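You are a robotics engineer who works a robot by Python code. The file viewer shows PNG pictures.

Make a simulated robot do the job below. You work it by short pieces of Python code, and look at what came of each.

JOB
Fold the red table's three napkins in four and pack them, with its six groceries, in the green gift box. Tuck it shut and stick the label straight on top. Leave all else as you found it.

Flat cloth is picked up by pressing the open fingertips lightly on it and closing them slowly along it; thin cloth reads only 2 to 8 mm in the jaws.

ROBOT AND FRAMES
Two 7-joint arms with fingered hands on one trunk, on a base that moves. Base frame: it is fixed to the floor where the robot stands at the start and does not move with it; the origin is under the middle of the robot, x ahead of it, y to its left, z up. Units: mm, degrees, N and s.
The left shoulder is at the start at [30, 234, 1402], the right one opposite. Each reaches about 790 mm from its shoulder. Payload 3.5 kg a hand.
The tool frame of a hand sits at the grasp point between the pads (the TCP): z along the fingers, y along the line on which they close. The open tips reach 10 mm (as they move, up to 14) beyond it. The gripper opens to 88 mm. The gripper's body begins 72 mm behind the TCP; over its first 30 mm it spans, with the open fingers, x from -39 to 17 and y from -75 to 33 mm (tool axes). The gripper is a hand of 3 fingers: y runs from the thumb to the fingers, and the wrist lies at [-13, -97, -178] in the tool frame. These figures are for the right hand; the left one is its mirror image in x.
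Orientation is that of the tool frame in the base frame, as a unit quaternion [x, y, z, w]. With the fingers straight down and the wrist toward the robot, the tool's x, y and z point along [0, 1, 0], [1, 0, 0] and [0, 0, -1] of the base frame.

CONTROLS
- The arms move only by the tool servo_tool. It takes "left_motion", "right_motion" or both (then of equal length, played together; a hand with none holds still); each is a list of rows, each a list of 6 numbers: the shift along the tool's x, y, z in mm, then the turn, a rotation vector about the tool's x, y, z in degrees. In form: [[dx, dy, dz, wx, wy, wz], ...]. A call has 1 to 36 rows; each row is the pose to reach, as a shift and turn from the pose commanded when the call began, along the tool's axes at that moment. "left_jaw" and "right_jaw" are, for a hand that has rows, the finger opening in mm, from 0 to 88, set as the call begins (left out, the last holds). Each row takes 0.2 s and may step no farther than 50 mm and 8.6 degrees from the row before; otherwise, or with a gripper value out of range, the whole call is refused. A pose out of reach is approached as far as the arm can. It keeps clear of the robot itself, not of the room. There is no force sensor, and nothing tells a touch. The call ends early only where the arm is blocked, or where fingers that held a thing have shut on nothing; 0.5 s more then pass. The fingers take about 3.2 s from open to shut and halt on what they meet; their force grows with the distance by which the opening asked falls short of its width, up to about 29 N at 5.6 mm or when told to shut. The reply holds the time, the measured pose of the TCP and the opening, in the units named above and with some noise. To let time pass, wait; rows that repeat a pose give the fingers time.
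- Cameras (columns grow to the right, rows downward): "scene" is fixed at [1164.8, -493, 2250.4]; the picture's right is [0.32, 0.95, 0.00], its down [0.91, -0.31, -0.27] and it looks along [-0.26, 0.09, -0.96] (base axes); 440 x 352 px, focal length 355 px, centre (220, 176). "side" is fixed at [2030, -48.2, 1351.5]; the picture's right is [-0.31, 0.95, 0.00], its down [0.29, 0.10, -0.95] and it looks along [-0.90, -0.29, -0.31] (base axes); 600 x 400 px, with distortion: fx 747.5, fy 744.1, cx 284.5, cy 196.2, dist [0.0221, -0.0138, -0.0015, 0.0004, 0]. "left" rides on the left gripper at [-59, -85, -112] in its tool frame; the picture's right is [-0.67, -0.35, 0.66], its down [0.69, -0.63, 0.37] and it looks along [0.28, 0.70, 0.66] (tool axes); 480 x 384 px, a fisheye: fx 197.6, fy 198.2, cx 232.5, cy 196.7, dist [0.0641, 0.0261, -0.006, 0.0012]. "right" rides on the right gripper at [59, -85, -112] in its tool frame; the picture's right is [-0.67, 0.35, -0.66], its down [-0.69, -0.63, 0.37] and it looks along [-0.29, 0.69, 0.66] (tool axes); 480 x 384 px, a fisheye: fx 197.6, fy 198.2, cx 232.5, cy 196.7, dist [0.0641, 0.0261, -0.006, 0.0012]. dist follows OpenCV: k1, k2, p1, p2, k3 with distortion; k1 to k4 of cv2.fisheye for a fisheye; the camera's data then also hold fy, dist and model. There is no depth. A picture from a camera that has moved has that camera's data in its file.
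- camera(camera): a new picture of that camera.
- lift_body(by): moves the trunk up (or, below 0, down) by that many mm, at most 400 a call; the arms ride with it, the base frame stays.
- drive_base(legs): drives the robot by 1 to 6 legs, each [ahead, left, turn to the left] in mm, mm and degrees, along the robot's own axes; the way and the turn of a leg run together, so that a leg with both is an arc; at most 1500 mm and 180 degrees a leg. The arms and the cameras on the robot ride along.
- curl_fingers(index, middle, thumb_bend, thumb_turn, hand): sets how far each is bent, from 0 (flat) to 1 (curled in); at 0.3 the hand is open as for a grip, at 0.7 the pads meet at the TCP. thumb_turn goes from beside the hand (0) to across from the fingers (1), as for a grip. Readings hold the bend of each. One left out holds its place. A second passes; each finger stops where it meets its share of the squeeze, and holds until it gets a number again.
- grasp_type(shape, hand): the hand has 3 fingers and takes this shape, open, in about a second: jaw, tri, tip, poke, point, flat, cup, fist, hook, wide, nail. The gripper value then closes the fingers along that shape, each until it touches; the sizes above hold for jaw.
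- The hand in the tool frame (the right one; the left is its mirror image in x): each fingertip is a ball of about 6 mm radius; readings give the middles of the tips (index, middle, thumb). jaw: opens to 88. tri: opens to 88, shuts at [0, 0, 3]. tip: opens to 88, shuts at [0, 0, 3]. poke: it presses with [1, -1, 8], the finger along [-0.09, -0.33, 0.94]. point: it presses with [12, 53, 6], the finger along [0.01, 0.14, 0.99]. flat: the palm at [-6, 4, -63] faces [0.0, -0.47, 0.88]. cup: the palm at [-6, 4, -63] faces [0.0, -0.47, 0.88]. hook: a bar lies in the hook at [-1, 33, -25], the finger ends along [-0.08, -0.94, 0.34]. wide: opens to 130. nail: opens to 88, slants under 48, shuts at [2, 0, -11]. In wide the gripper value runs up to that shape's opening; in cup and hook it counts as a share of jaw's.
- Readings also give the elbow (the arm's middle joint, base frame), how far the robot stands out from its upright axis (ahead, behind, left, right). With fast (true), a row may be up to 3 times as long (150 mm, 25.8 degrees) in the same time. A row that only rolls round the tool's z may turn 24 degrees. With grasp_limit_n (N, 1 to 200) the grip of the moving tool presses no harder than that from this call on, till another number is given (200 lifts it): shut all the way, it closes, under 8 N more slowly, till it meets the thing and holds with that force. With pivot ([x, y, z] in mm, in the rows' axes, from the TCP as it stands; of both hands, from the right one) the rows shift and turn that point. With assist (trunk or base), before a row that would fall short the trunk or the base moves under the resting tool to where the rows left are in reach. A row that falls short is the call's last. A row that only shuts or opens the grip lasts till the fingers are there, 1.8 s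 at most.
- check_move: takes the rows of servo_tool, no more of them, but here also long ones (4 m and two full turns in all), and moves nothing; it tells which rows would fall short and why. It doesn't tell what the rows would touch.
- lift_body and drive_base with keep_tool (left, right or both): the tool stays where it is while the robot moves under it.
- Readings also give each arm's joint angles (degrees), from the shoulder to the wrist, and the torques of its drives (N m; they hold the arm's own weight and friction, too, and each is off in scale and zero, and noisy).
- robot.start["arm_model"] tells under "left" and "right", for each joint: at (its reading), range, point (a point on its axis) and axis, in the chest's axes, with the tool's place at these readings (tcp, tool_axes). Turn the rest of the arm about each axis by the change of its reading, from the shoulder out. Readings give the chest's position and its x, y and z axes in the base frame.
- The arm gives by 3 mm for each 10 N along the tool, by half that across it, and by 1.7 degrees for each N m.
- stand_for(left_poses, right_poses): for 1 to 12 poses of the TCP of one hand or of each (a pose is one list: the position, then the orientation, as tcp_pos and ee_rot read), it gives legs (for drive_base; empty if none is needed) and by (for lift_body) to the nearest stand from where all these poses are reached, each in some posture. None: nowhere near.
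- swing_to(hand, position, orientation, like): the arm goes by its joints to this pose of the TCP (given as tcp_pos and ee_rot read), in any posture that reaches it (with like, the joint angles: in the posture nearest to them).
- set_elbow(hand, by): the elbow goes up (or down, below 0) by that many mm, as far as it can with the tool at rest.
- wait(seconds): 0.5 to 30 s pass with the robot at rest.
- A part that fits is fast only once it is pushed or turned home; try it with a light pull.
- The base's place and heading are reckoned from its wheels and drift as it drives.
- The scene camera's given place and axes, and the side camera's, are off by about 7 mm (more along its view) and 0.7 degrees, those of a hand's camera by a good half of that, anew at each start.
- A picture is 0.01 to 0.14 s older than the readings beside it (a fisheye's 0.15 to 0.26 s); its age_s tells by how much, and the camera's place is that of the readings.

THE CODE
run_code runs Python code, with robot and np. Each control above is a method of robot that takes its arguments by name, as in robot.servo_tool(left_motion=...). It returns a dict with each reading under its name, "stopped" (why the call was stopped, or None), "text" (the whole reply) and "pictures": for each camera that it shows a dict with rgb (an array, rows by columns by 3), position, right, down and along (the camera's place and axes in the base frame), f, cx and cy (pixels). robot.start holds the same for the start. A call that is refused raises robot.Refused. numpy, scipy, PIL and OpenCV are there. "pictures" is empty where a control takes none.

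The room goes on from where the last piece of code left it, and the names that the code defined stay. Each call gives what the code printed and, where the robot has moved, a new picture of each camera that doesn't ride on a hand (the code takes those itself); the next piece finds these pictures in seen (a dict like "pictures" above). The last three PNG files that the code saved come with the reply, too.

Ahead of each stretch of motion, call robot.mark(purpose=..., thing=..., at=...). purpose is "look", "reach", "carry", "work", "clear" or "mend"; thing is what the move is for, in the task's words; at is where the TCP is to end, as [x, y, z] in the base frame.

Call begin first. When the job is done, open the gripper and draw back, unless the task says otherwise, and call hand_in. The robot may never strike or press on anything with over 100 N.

Request:
begin()

```text
The code runs in /workdir/runs/start0.
time_s: 0.0
left_tcp_pos: [524.6, -73.2, 1103.4]
left_ee_rot: [0.706, 0.708, -0.001, -0.001]
left_width: 87.8
left_shape: jaw
left_bend: [0.3, 0.3, 0.3, 0.97]
left_fingertips: [[-4.2, 49.3, 1.6], [8.6, 49.8, 4.2], [0.0, -49.7, 1.0]]
left_joint angles: [94.9, 13.3, -101.9, 72.7, -138.1, 69.8, -104.3]
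left_joint torques: [10.0, 5.16, 6.15, -0.76, -0.23, -0.1, 0.21]
left_elbow: [328.0, 182.0, 1406.0]
right_tcp_pos: [286.4, -369.5, 1006.4]
right_ee_rot: [0.707, 0.707, 0.0, -0.001]
right_width: 87.8
right_shape: jaw
right_bend: [0.3, 0.3, 0.3, 0.97]
right_fingertips: [[5.4, 49.5, 2.3], [-9.4, 50.0, 3.1], [0.5, -50.0, 0.9]]
right_joint angles: [-25.9, 38.5, 5.5, 128.9, 51.5, -74.1, 34.7]
right_joint torques: [0.78, 6.27, 3.25, 3.75, -0.03, 0.21, 0.02]
right_elbow: [-95.0, -425.0, 1164.0]
trunk travel left (down, up): [-455.0, 0.0]
robot x, y, heading: [-0.6, -0.3, -0.4]
stands out: [590.0, 230.0, 300.0, 500.0]
chest position: [-28.3, -2.2, 1379.7]
chest axes: [[1.0, 0.0, -0.0013], [0.0, 1.0, 0.0016], [0.0013, -0.0016, 1.0]]
at 0 s; pictures: scene, side
```

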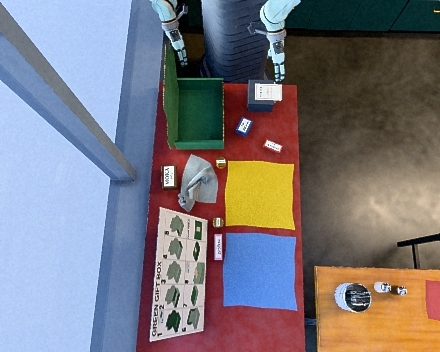

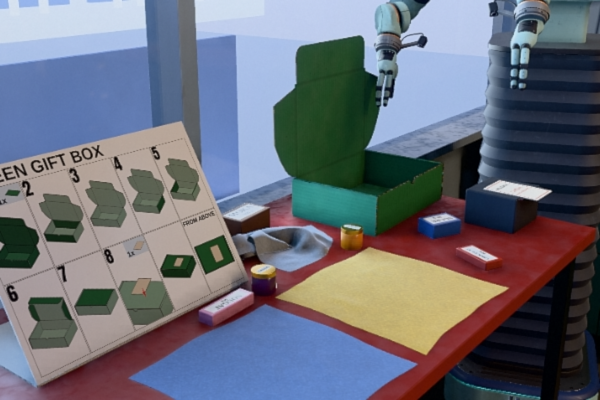

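```python
from PIL import Image
import cv2, json
print(robot.start.keys())
print(robot.start['arm_model'])
for k,v in robot.start['pictures'].items():
    print(k,{a:b for a,b in v.items() if a!='rgb'})
def up(rgb,name,box=None,s=3):
    im=Image.fromarray(rgb)
    if box: im=im.crop(box)
    im=im.resize((int(im.width*s),int(im.height*s)),Image.LANCZOS); im.save(name)
P={}
for c in ['scene','side','left','right']:
    r=robot.camera(camera=c)
    P[c]=r['pictures'][c]
    print(c,{a:b for a,b in P[c].items() if a!='rgb'})
up(P['side']['rgb'],'a.png',s=2.6)
up(P['left']['rgb'],'b.png',s=2.5)
up(P['right']['rgb'],'c.png',s=2.5)
```

```text
dict_keys(['stopped', 'text', 'time_s', 'left_tcp_pos', 'left_ee_rot', 'left_width', 'left_shape', 'left_bend', 'left_fingertips', 'left_joint angles', 'left_joint torques', 'left_elbow', 'right_tcp_pos', 'right_ee_rot', 'right_width', 'right_shape', 'right_bend', 'right_fingertips', 'right_joint angles', 'right_joint torques', 'right_elbow', 'trunk travel left (down, up)', 'robot x, y, heading', 'stands out', 'chest position', 'chest axes', 'pictures', 'arm_model'])
{'left': {'at': [94.91, 13.29, -101.87, 72.75, -138.14, 69.85, -104.28], 'range': [[-66.0, 170.0], [-23.0, 147.0], [-147.0, 147.0], [2.0, 144.0], [-164.0, 164.0], [-164.0, 164.0], [-172.0, 172.0]], 'point': [[38.3, 175.2, 0.9], [58.1, 236.2, 21.5], [147.9, 228.1, 27.2], [356.1, 183.9, 26.3], [406.6, 110.3, -8.8], [455.0, -56.6, -95.8], [488.1, -56.7, -139.7]], 'axis': [[0.0004, -0.9558, -0.294], [-0.0867, -0.2929, 0.9522], [-0.994, 0.0901, -0.0628], [0.0987, 0.4824, -0.8704], [-0.2488, 0.8588, 0.4478], [0.3687, 0.2181, 0.9036], [-0.6017, 0.0013, 0.7987]], 'slides': [False, False, False, False, False, False, False], 'tcp': [551.9, -69.7, -273.6], 'tool_axes': [[-0.0028, 1.0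, -0.0038], [1.0, 0.0028, -0.0002], [-0.0002, -0.0038, -1.0]]}, 'right': {'at': [-25.85, 38.54, 5.48, 128.91, 51.5, -74.14, 34.68], 'range': [[-66.0, 170.0], [-23.0, 147.0], [-147.0, 147.0], [2.0, 144.0], [-164.0, 164.0], [-164.0, 164.0], [-172.0, 172.0]], 'point': [[38.3, -170.8, 1.5], [29.6, -237.6, 3.5], [-7.0, -291.5, -59.1], [-66.1, -423.2, -215.4], [29.5, -420.6, -223.1], [216.8, -378.7, -192.5], [250.0, -378.8, -236.4]], 'axis': [[-0.0004, -0.9549, 0.297], [-0.9004, 0.1295, 0.4153], [-0.4053, -0.5966, -0.6927], [0.0713, -0.776, 0.6266], [0.9638, 0.2155, 0.1572], [0.6947, -0.7122, -0.1009], [0.6027, -0.0014, -0.798]], 'slides': [False, False, False, False, False, False, False], 'tcp': [313.9, -366.3, -370.3], 'tool_axes': [[-0.0001, 1.0, -0.0018], [1.0, 0.0001, 0.0011], [0.0011, -0.0018, -1.0]]}}
scene {'position': array([1164.8, -493. , 2250.4]), 'right': array([0.318 , 0.9481, 0.    ]), 'down': array([ 0.9129, -0.3062, -0.2699]), 'along': array([-0.2559,  0.0858, -0.9629]), 'f': 354.7, 'cx': 220.0, 'cy': 176.0, 'age_s': 0.06}
right {'position': array([ 201.7, -309.9, 1119.4]), 'right': array([ 0.3491, -0.6716,  0.6536]), 'down': array([-0.6302, -0.6844, -0.3666]), 'along': array([ 0.6935, -0.2839, -0.6621]), 'f': 197.6, 'cx': 232.5, 'cy': 196.7, 'fy': 198.2, 'dist': array([ 0.0641,  0.0261, -0.006 ,  0.0012]), 'model': 'fisheye', 'age_s': 0.25}
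left {'position': array([ 439.9, -132.5, 1216.2]), 'right': array([-0.3486, -0.6706, -0.6548]), 'down': array([-0.6321,  0.6841, -0.3639]), 'along': array([ 0.6921,  0.287 , -0.6624]), 'f': 197.6, 'cx': 232.5, 'cy': 196.7, 'fy': 198.2, 'dist': array([ 0.0641,  0.0261, -0.006 ,  0.0012]), 'model': 'fisheye', 'age_s': 0.196}
side {'position': array([2030. ,  -48.2, 1351.5]), 'right': array([-0.3076,  0.9515,  0.    ]), 'down': array([ 0.2941,  0.0951, -0.951 ]), 'along': array([-0.9049, -0.2925, -0.3091]), 'f': 747.5, 'cx': 284.5, 'cy': 196.2, 'fy': 744.1, 'dist': array([ 0.0221, -0.0138, -0.0015,  0.0004,  0.    ]), 'model': 'radial', 'age_s': 0.044}
scene {'position': array([1164.8, -493. , 2250.4]), 'right': array([0.318 , 0.9481, 0.    ]), 'down': array([ 0.9129, -0.3062, -0.2699]), 'along': array([-0.2559,  0.0858, -0.9629]), 'f': 354.7, 'cx': 220.0, 'cy': 176.0, 'age_s': 0.06}
side {'position': array([2030. ,  -48.2, 1351.5]), 'right': array([-0.3076,  0.9515,  0.    ]), 'down': array([ 0.2941,  0.0951, -0.951 ]), 'along': array([-0.9049, -0.2925, -0.3091]), 'f': 747.5, 'cx': 284.5, 'cy': 196.2, 'fy': 744.1, 'dist': array([ 0.0221, -0.0138, -0.0015,  0.0004,  0.    ]), 'model': 'radial', 'age_s': 0.044}
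left {'position': array([ 439.9, -132.5, 1216.2]), 'right': array([-0.3486, -0.6706, -0.6548]), 'down': array([-0.6321,  0.6841, -0.3639]), 'along': array([ 0.6921,  0.287 , -0.6624]), 'f': 197.6, 'cx': 232.5, 'cy': 196.7, 'fy': 198.2, 'dist': array([ 0.0641,  0.0261, -0.006 ,  0.0012]), 'model': 'fisheye', 'age_s': 0.196}
right {'position': array([ 201.7, -309.9, 1119.4]), 'right': array([ 0.3491, -0.6716,  0.6536]), 'down': array([-0.6302, -0.6844, -0.3666]), 'along': array([ 0.6935, -0.2839, -0.6621]), 'f': 197.6, 'cx': 232.5, 'cy': 196.7, 'fy': 198.2, 'dist': array([ 0.0641,  0.0261, -0.006 ,  0.0012]), 'model': 'fisheye', 'age_s': 0.25}
at 0 s; pictures: a.png, b.png, c.png
```

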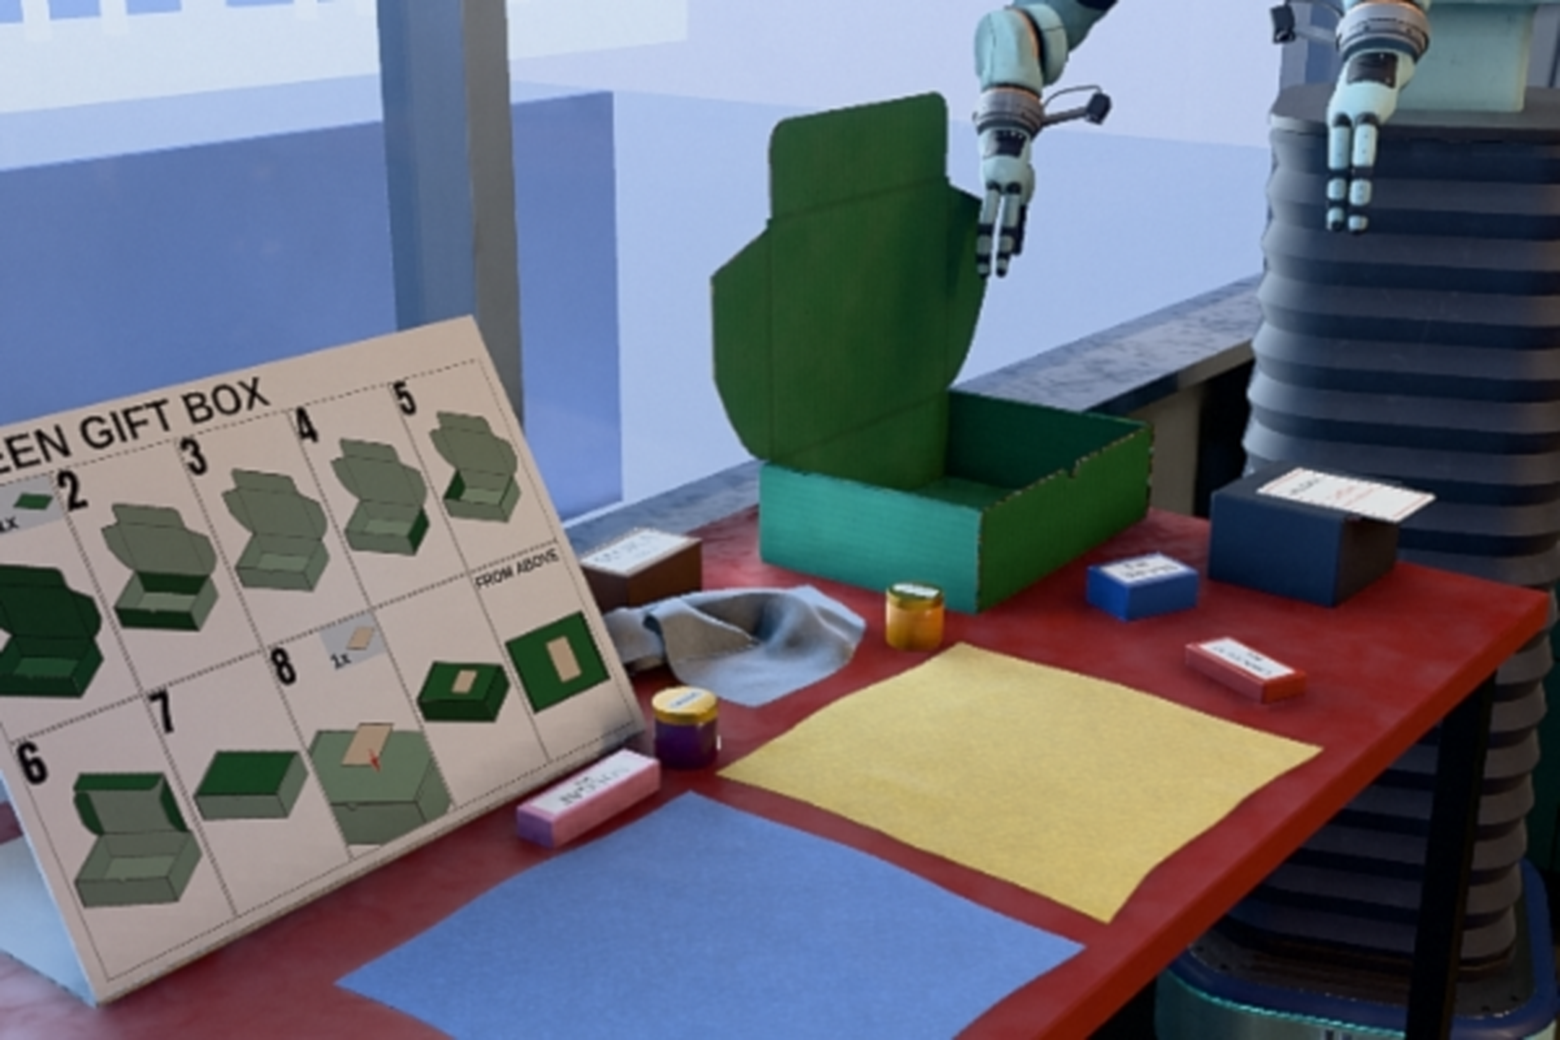

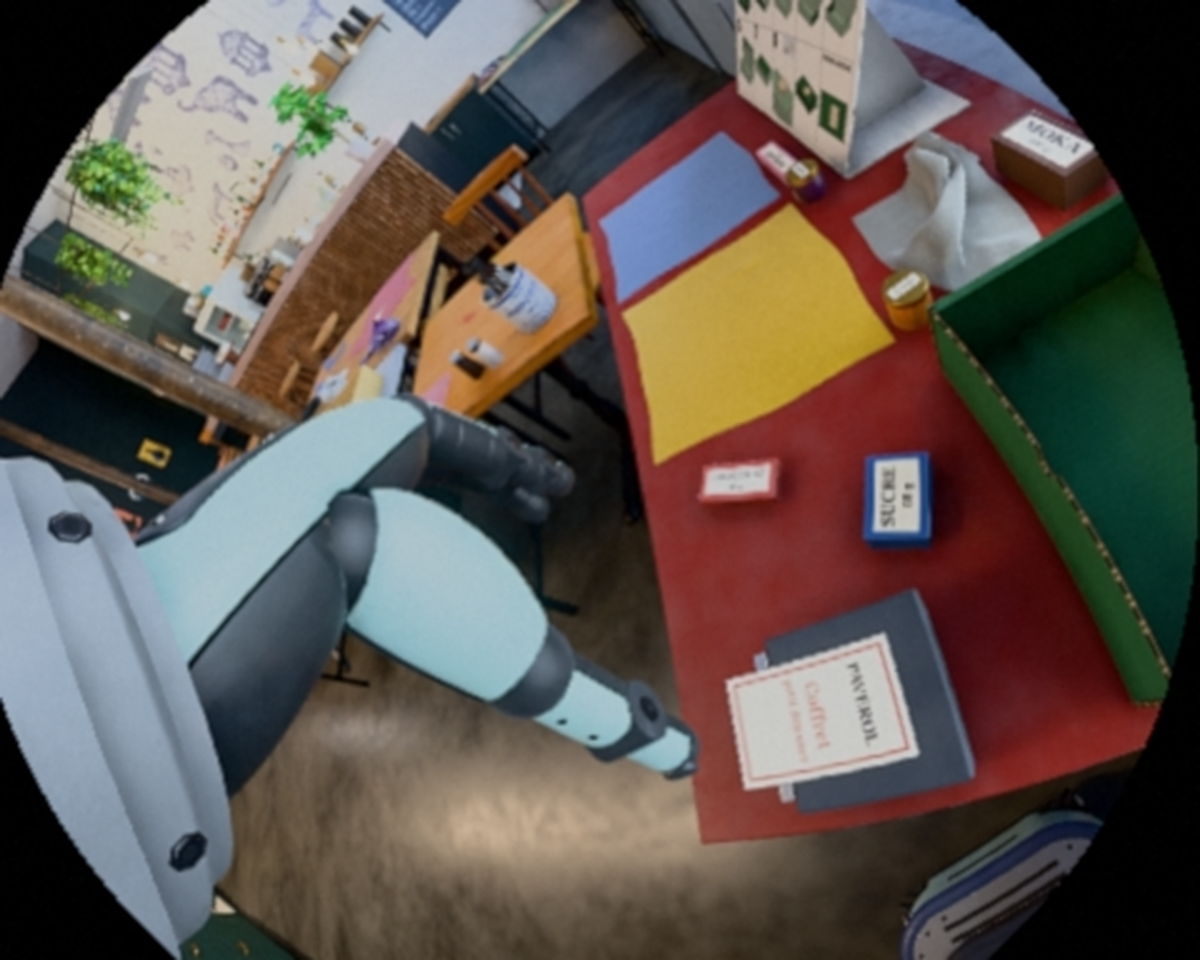

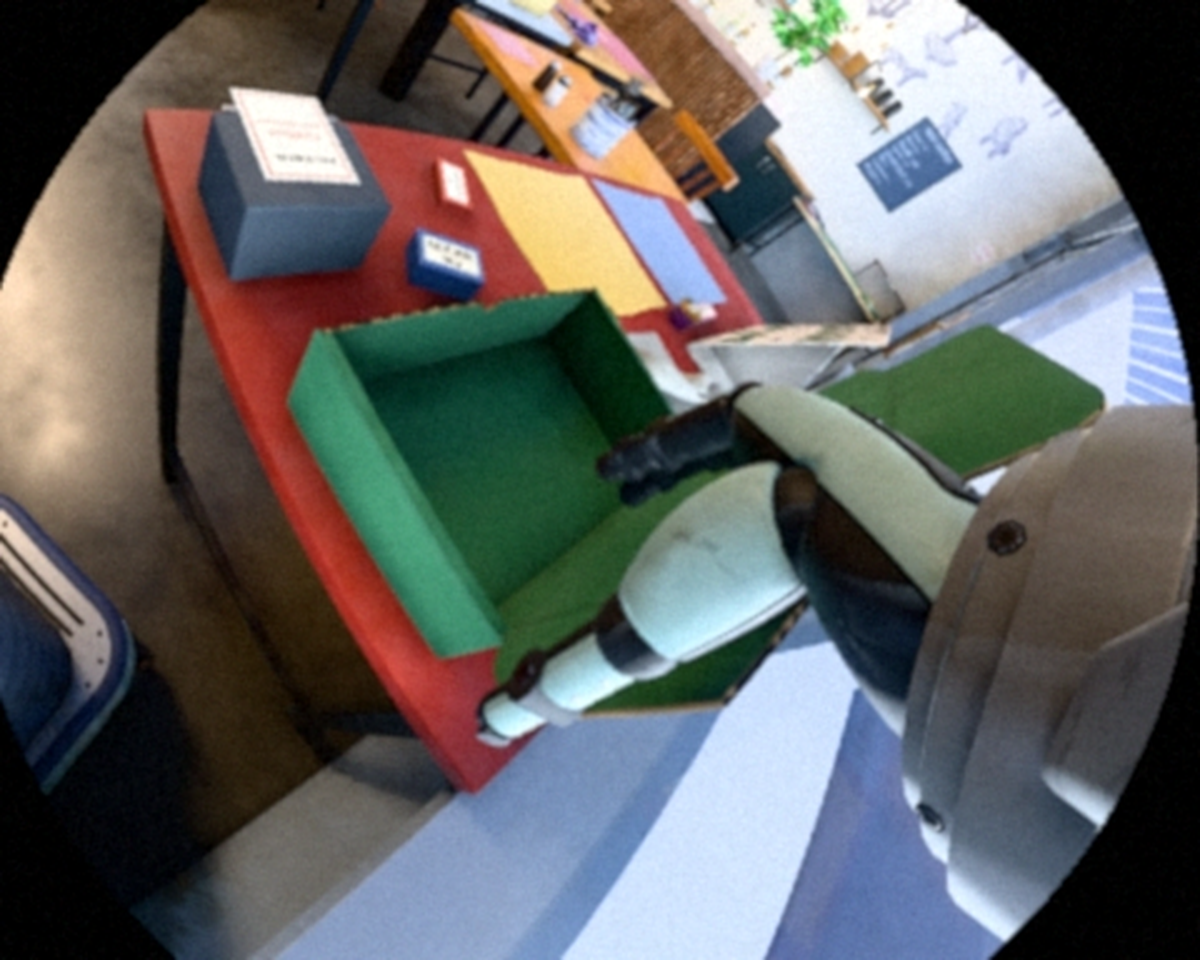

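```python
from scipy.spatial.transform import Rotation as Rot
def grab(c,n=1):
    acc=None
    for i in range(n):
        p=robot.camera(camera=c)['pictures'][c]
        acc=p['rgb'].astype(float) if acc is None else acc+p['rgb']
    q=dict(p); q['rgb']=np.clip(acc/n,0,255).astype(np.uint8); return q
def ray(p,u,v):
    fy=p.get('fy',p['f'])
    K=np.array([[p['f'],0,p['cx']],[0,fy,p['cy']],[0,0,1.]])
    m=p.get('model')
    if m=='fisheye':
        xd=(u-p['cx'])/p['f']; yd=(v-p['cy'])/fy; rd=np.hypot(xd,yd); k=p['dist']; th=rd
        for i in range(30):
            f=th*(1+k[0]*th**2+k[1]*th**4+k[2]*th**6+k[3]*th**8)-rd
            df=1+3*k[0]*th**2+5*k[1]*th**4+7*k[2]*th**6+9*k[3]*th**8
            th-=f/df
        d=np.array([np.sin(th)*xd/max(rd,1e-9),np.sin(th)*yd/max(rd,1e-9),np.cos(th)])
    elif m=='radial':
        x=cv2.undistortPoints(np.array([[[u,v]]],float),K,np.array(p['dist']))[0,0]; d=np.array([x[0],x[1],1])
    else: d=np.array([(u-p['cx'])/p['f'],(v-p['cy'])/fy,1])
    w=d[0]*p['right']+d[1]*p['down']+d[2]*p['along']
    return np.array(p['position'],float),w/np.linalg.norm(w)
def proj(p,X):
    X=np.asarray(X,float); D=X-p['position']
    x=D@p['right']; y=D@p['down']; z=D@p['along']; fy=p.get('fy',p['f']); m=p.get('model')
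    if m=='fisheye':
        r=np.hypot(x,y); th=np.arctan2(r,z); k=p['dist']
        rd=th*(1+k[0]*th**2+k[1]*th**4+k[2]*th**6+k[3]*th**8)
        a=rd*x/np.maximum(r,1e-9); b=rd*y/np.maximum(r,1e-9)
    else:
        a=x/z;b=y/z
        if m=='radial':
            k=p['dist']; r2=a*a+b*b; s=1+k[0]*r2+k[1]*r2**2+k[4]*r2**3
            a,b=a*s+2*k[2]*a*b+k[3]*(r2+2*a*a), b*s+k[2]*(r2+2*b*b)+2*k[3]*a*b
    return np.stack([p['cx']+p['f']*a,p['cy']+fy*b],-1)
def onz(p,u,v,z):
    o,d=ray(p,u,v); return o+d*(z-o[2])/d[2]
def tri(*obs):
    A=np.zeros((3,3));b=np.zeros(3);R=[]
    for p,u,v in obs:
        o,d=ray(p,u,v); M=np.eye(3)-np.outer(d,d); A+=M;b+=M@o;R.append((o,M))
    X=np.linalg.solve(A,b); return X,[round(float(np.linalg.norm(M@(X-o))),1) for o,M in R]
def crop(p,name,box,s,grid=10):
    from PIL import ImageDraw
    im=Image.fromarray(p['rgb']).crop(box); im=im.resize((int(im.width*s),int(im.height*s)),Image.BICUBIC)
    d=ImageDraw.Draw(im)
    if grid:
        for u in range((box[0]//grid+1)*grid,box[2],grid):
            x=(u-box[0]+.5)*s; d.line([x,0,x,6],fill='white'); 
            if u%(2*grid)==0: d.text((x+2,6),str(u),fill='yellow')
        for v in range((box[1]//grid+1)*grid,box[3],grid):
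            y=(v-box[1]+.5)*s; d.line([0,y,6,y],fill='white'); 
            if v%(2*grid)==0: d.text((8,y-4),str(v),fill='yellow')
    im.save(name); return im
for c in ['scene','side','left','right']: P[c]=grab(c,8)
P0=dict(P)
crop(P['scene'],'a.png',(140,30,320,220),7)
crop(P['scene'],'b.png',(140,190,320,352),7)
crop(P['side'],'c.png',(0,110,300,400),5)
```

```text
at 0 s; pictures: a.png, b.png, c.png
```

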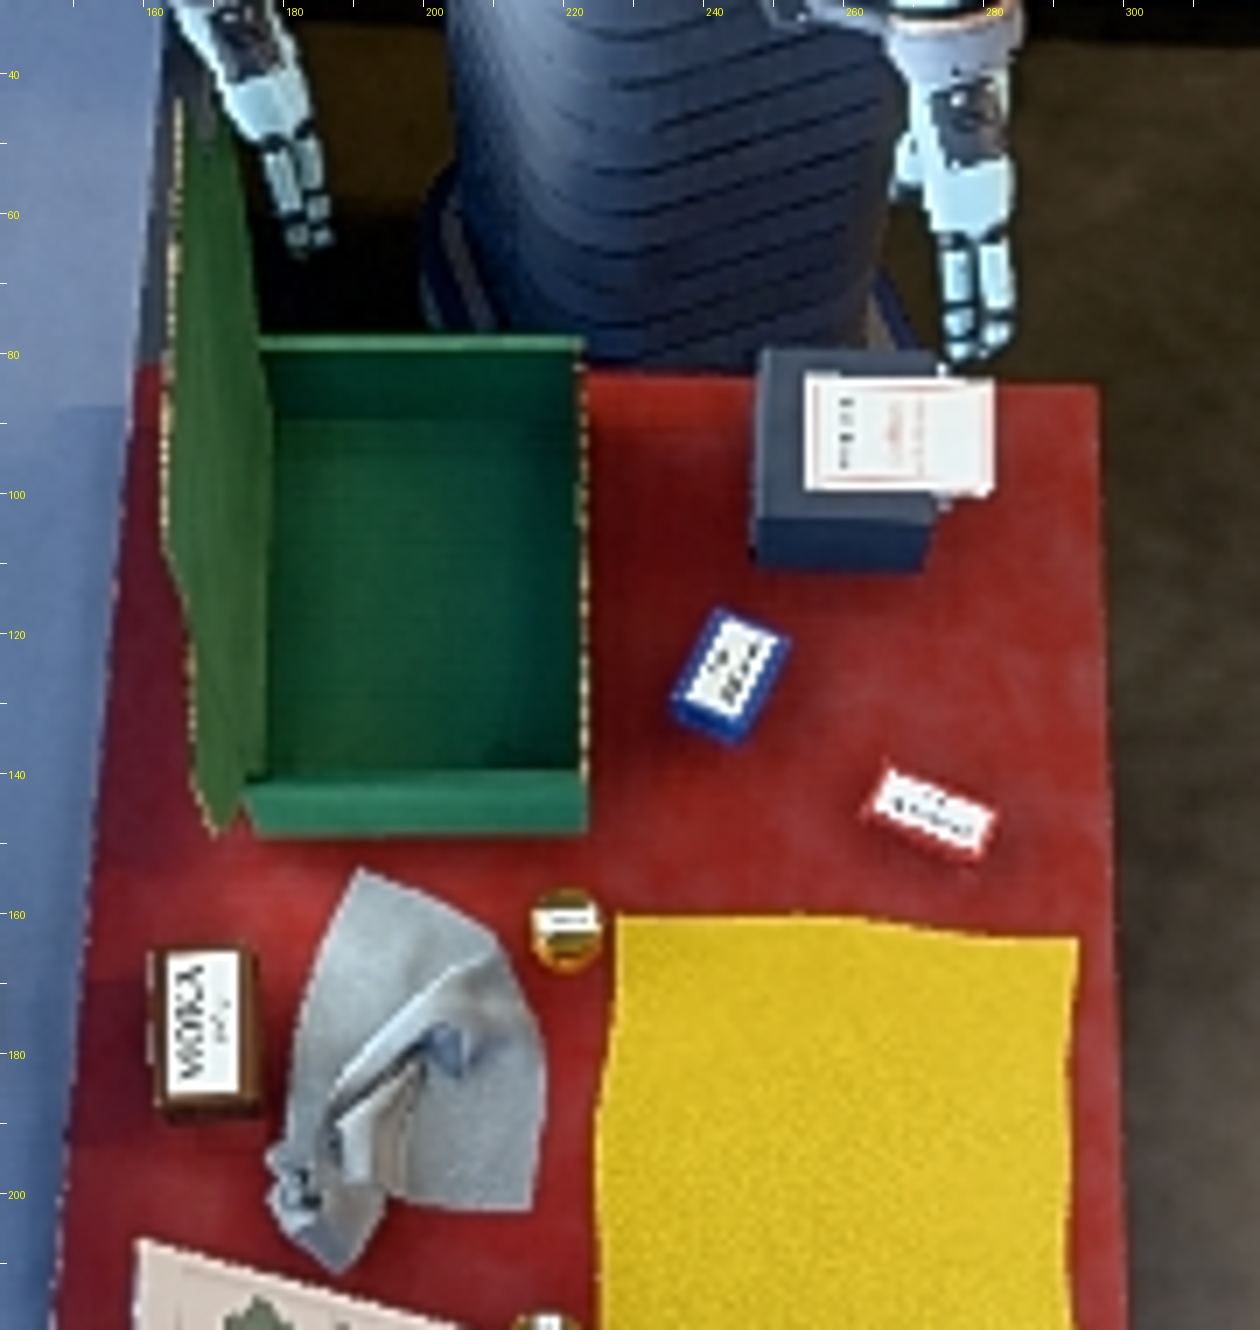

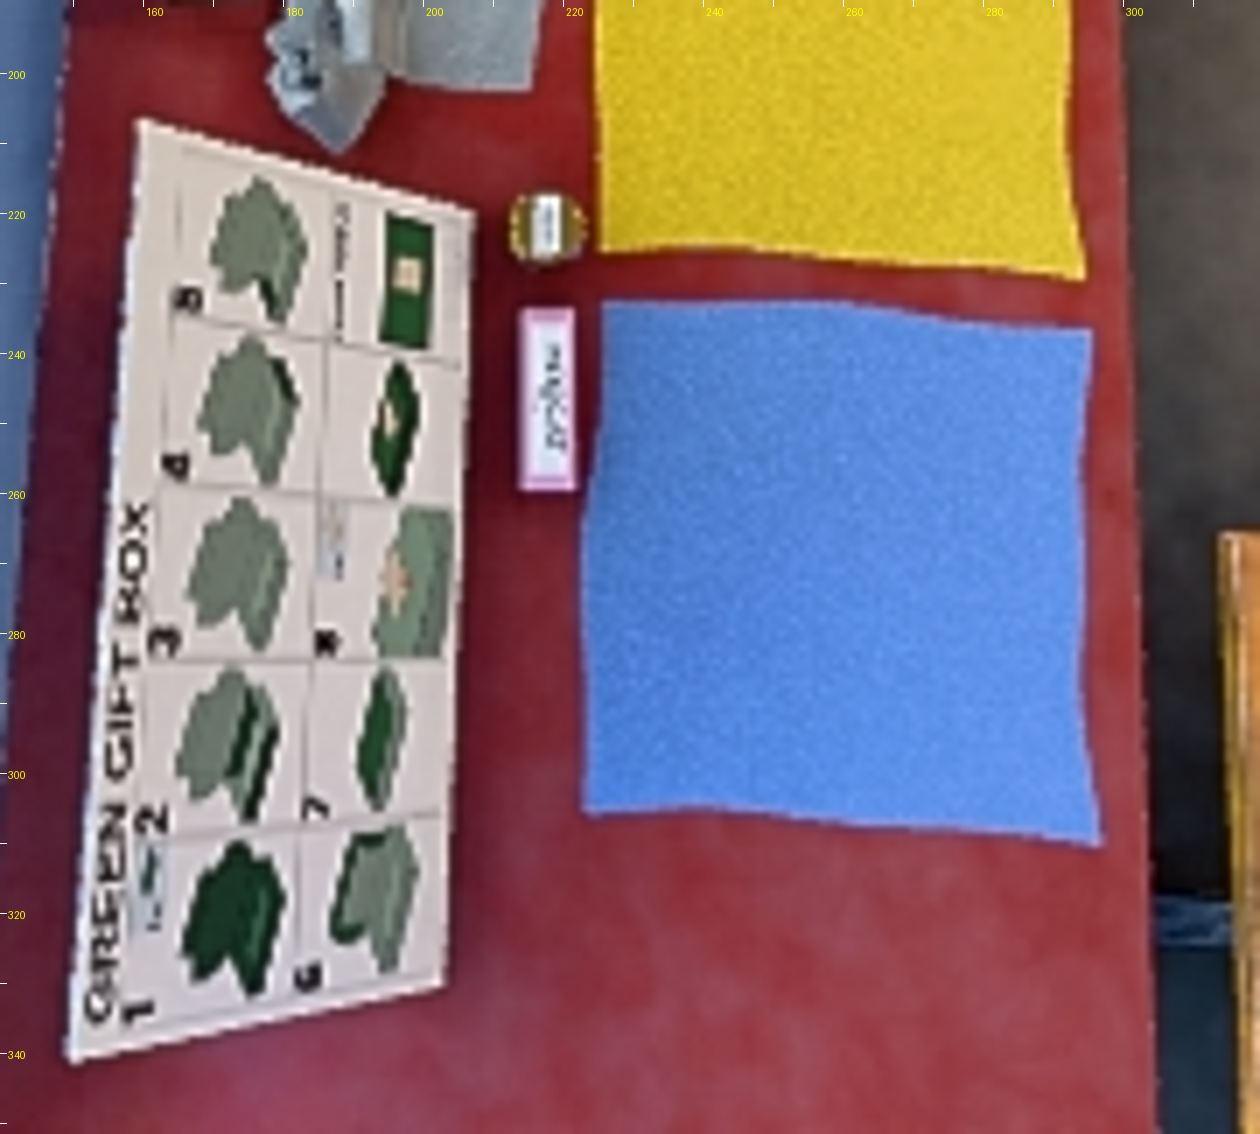

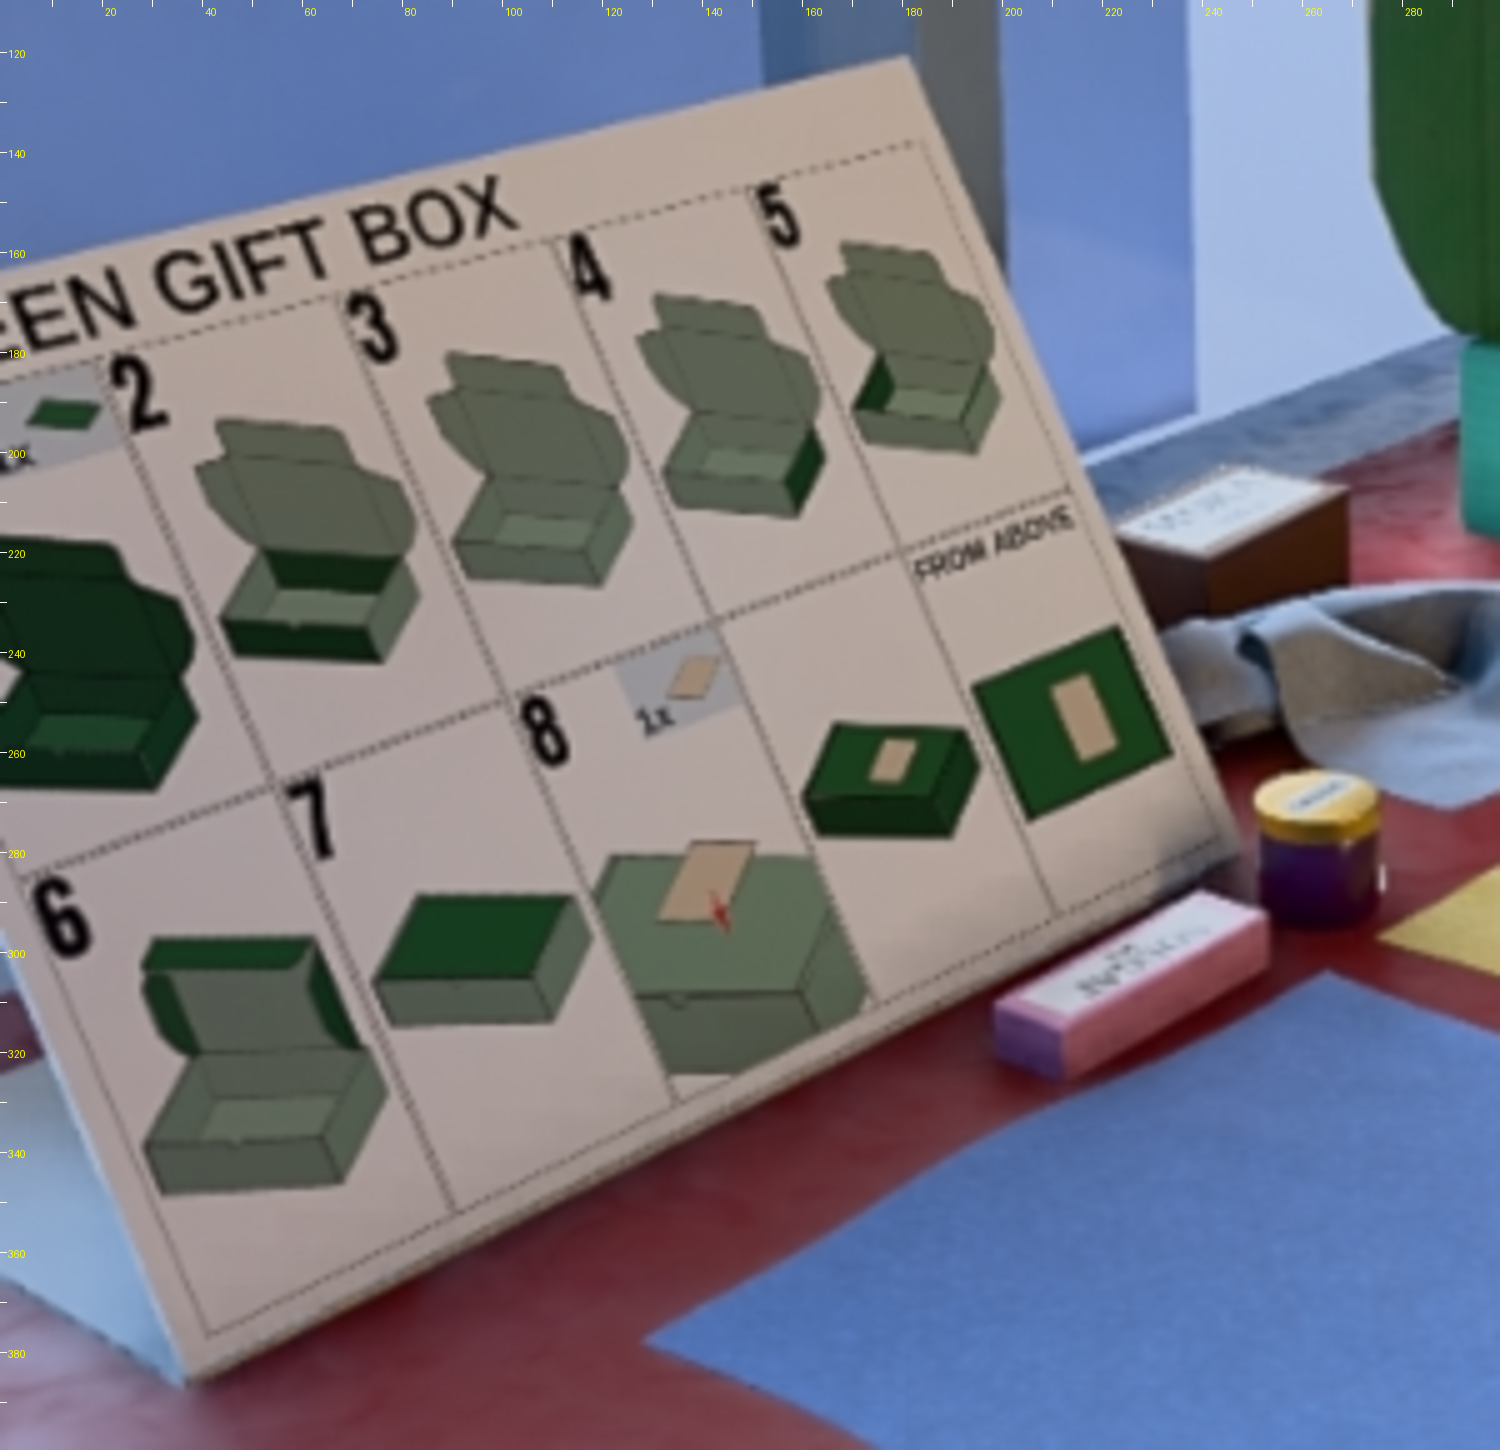

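```python
crop(P['side'],'a.png',(260,20,600,290),4.5)
crop(P['left'],'b.png',(220,0,480,350),4.2)
crop(P['right'],'c.png',(40,20,340,330),4.6)
```

```text
at 0 s; pictures: a.png, b.png, c.png
```

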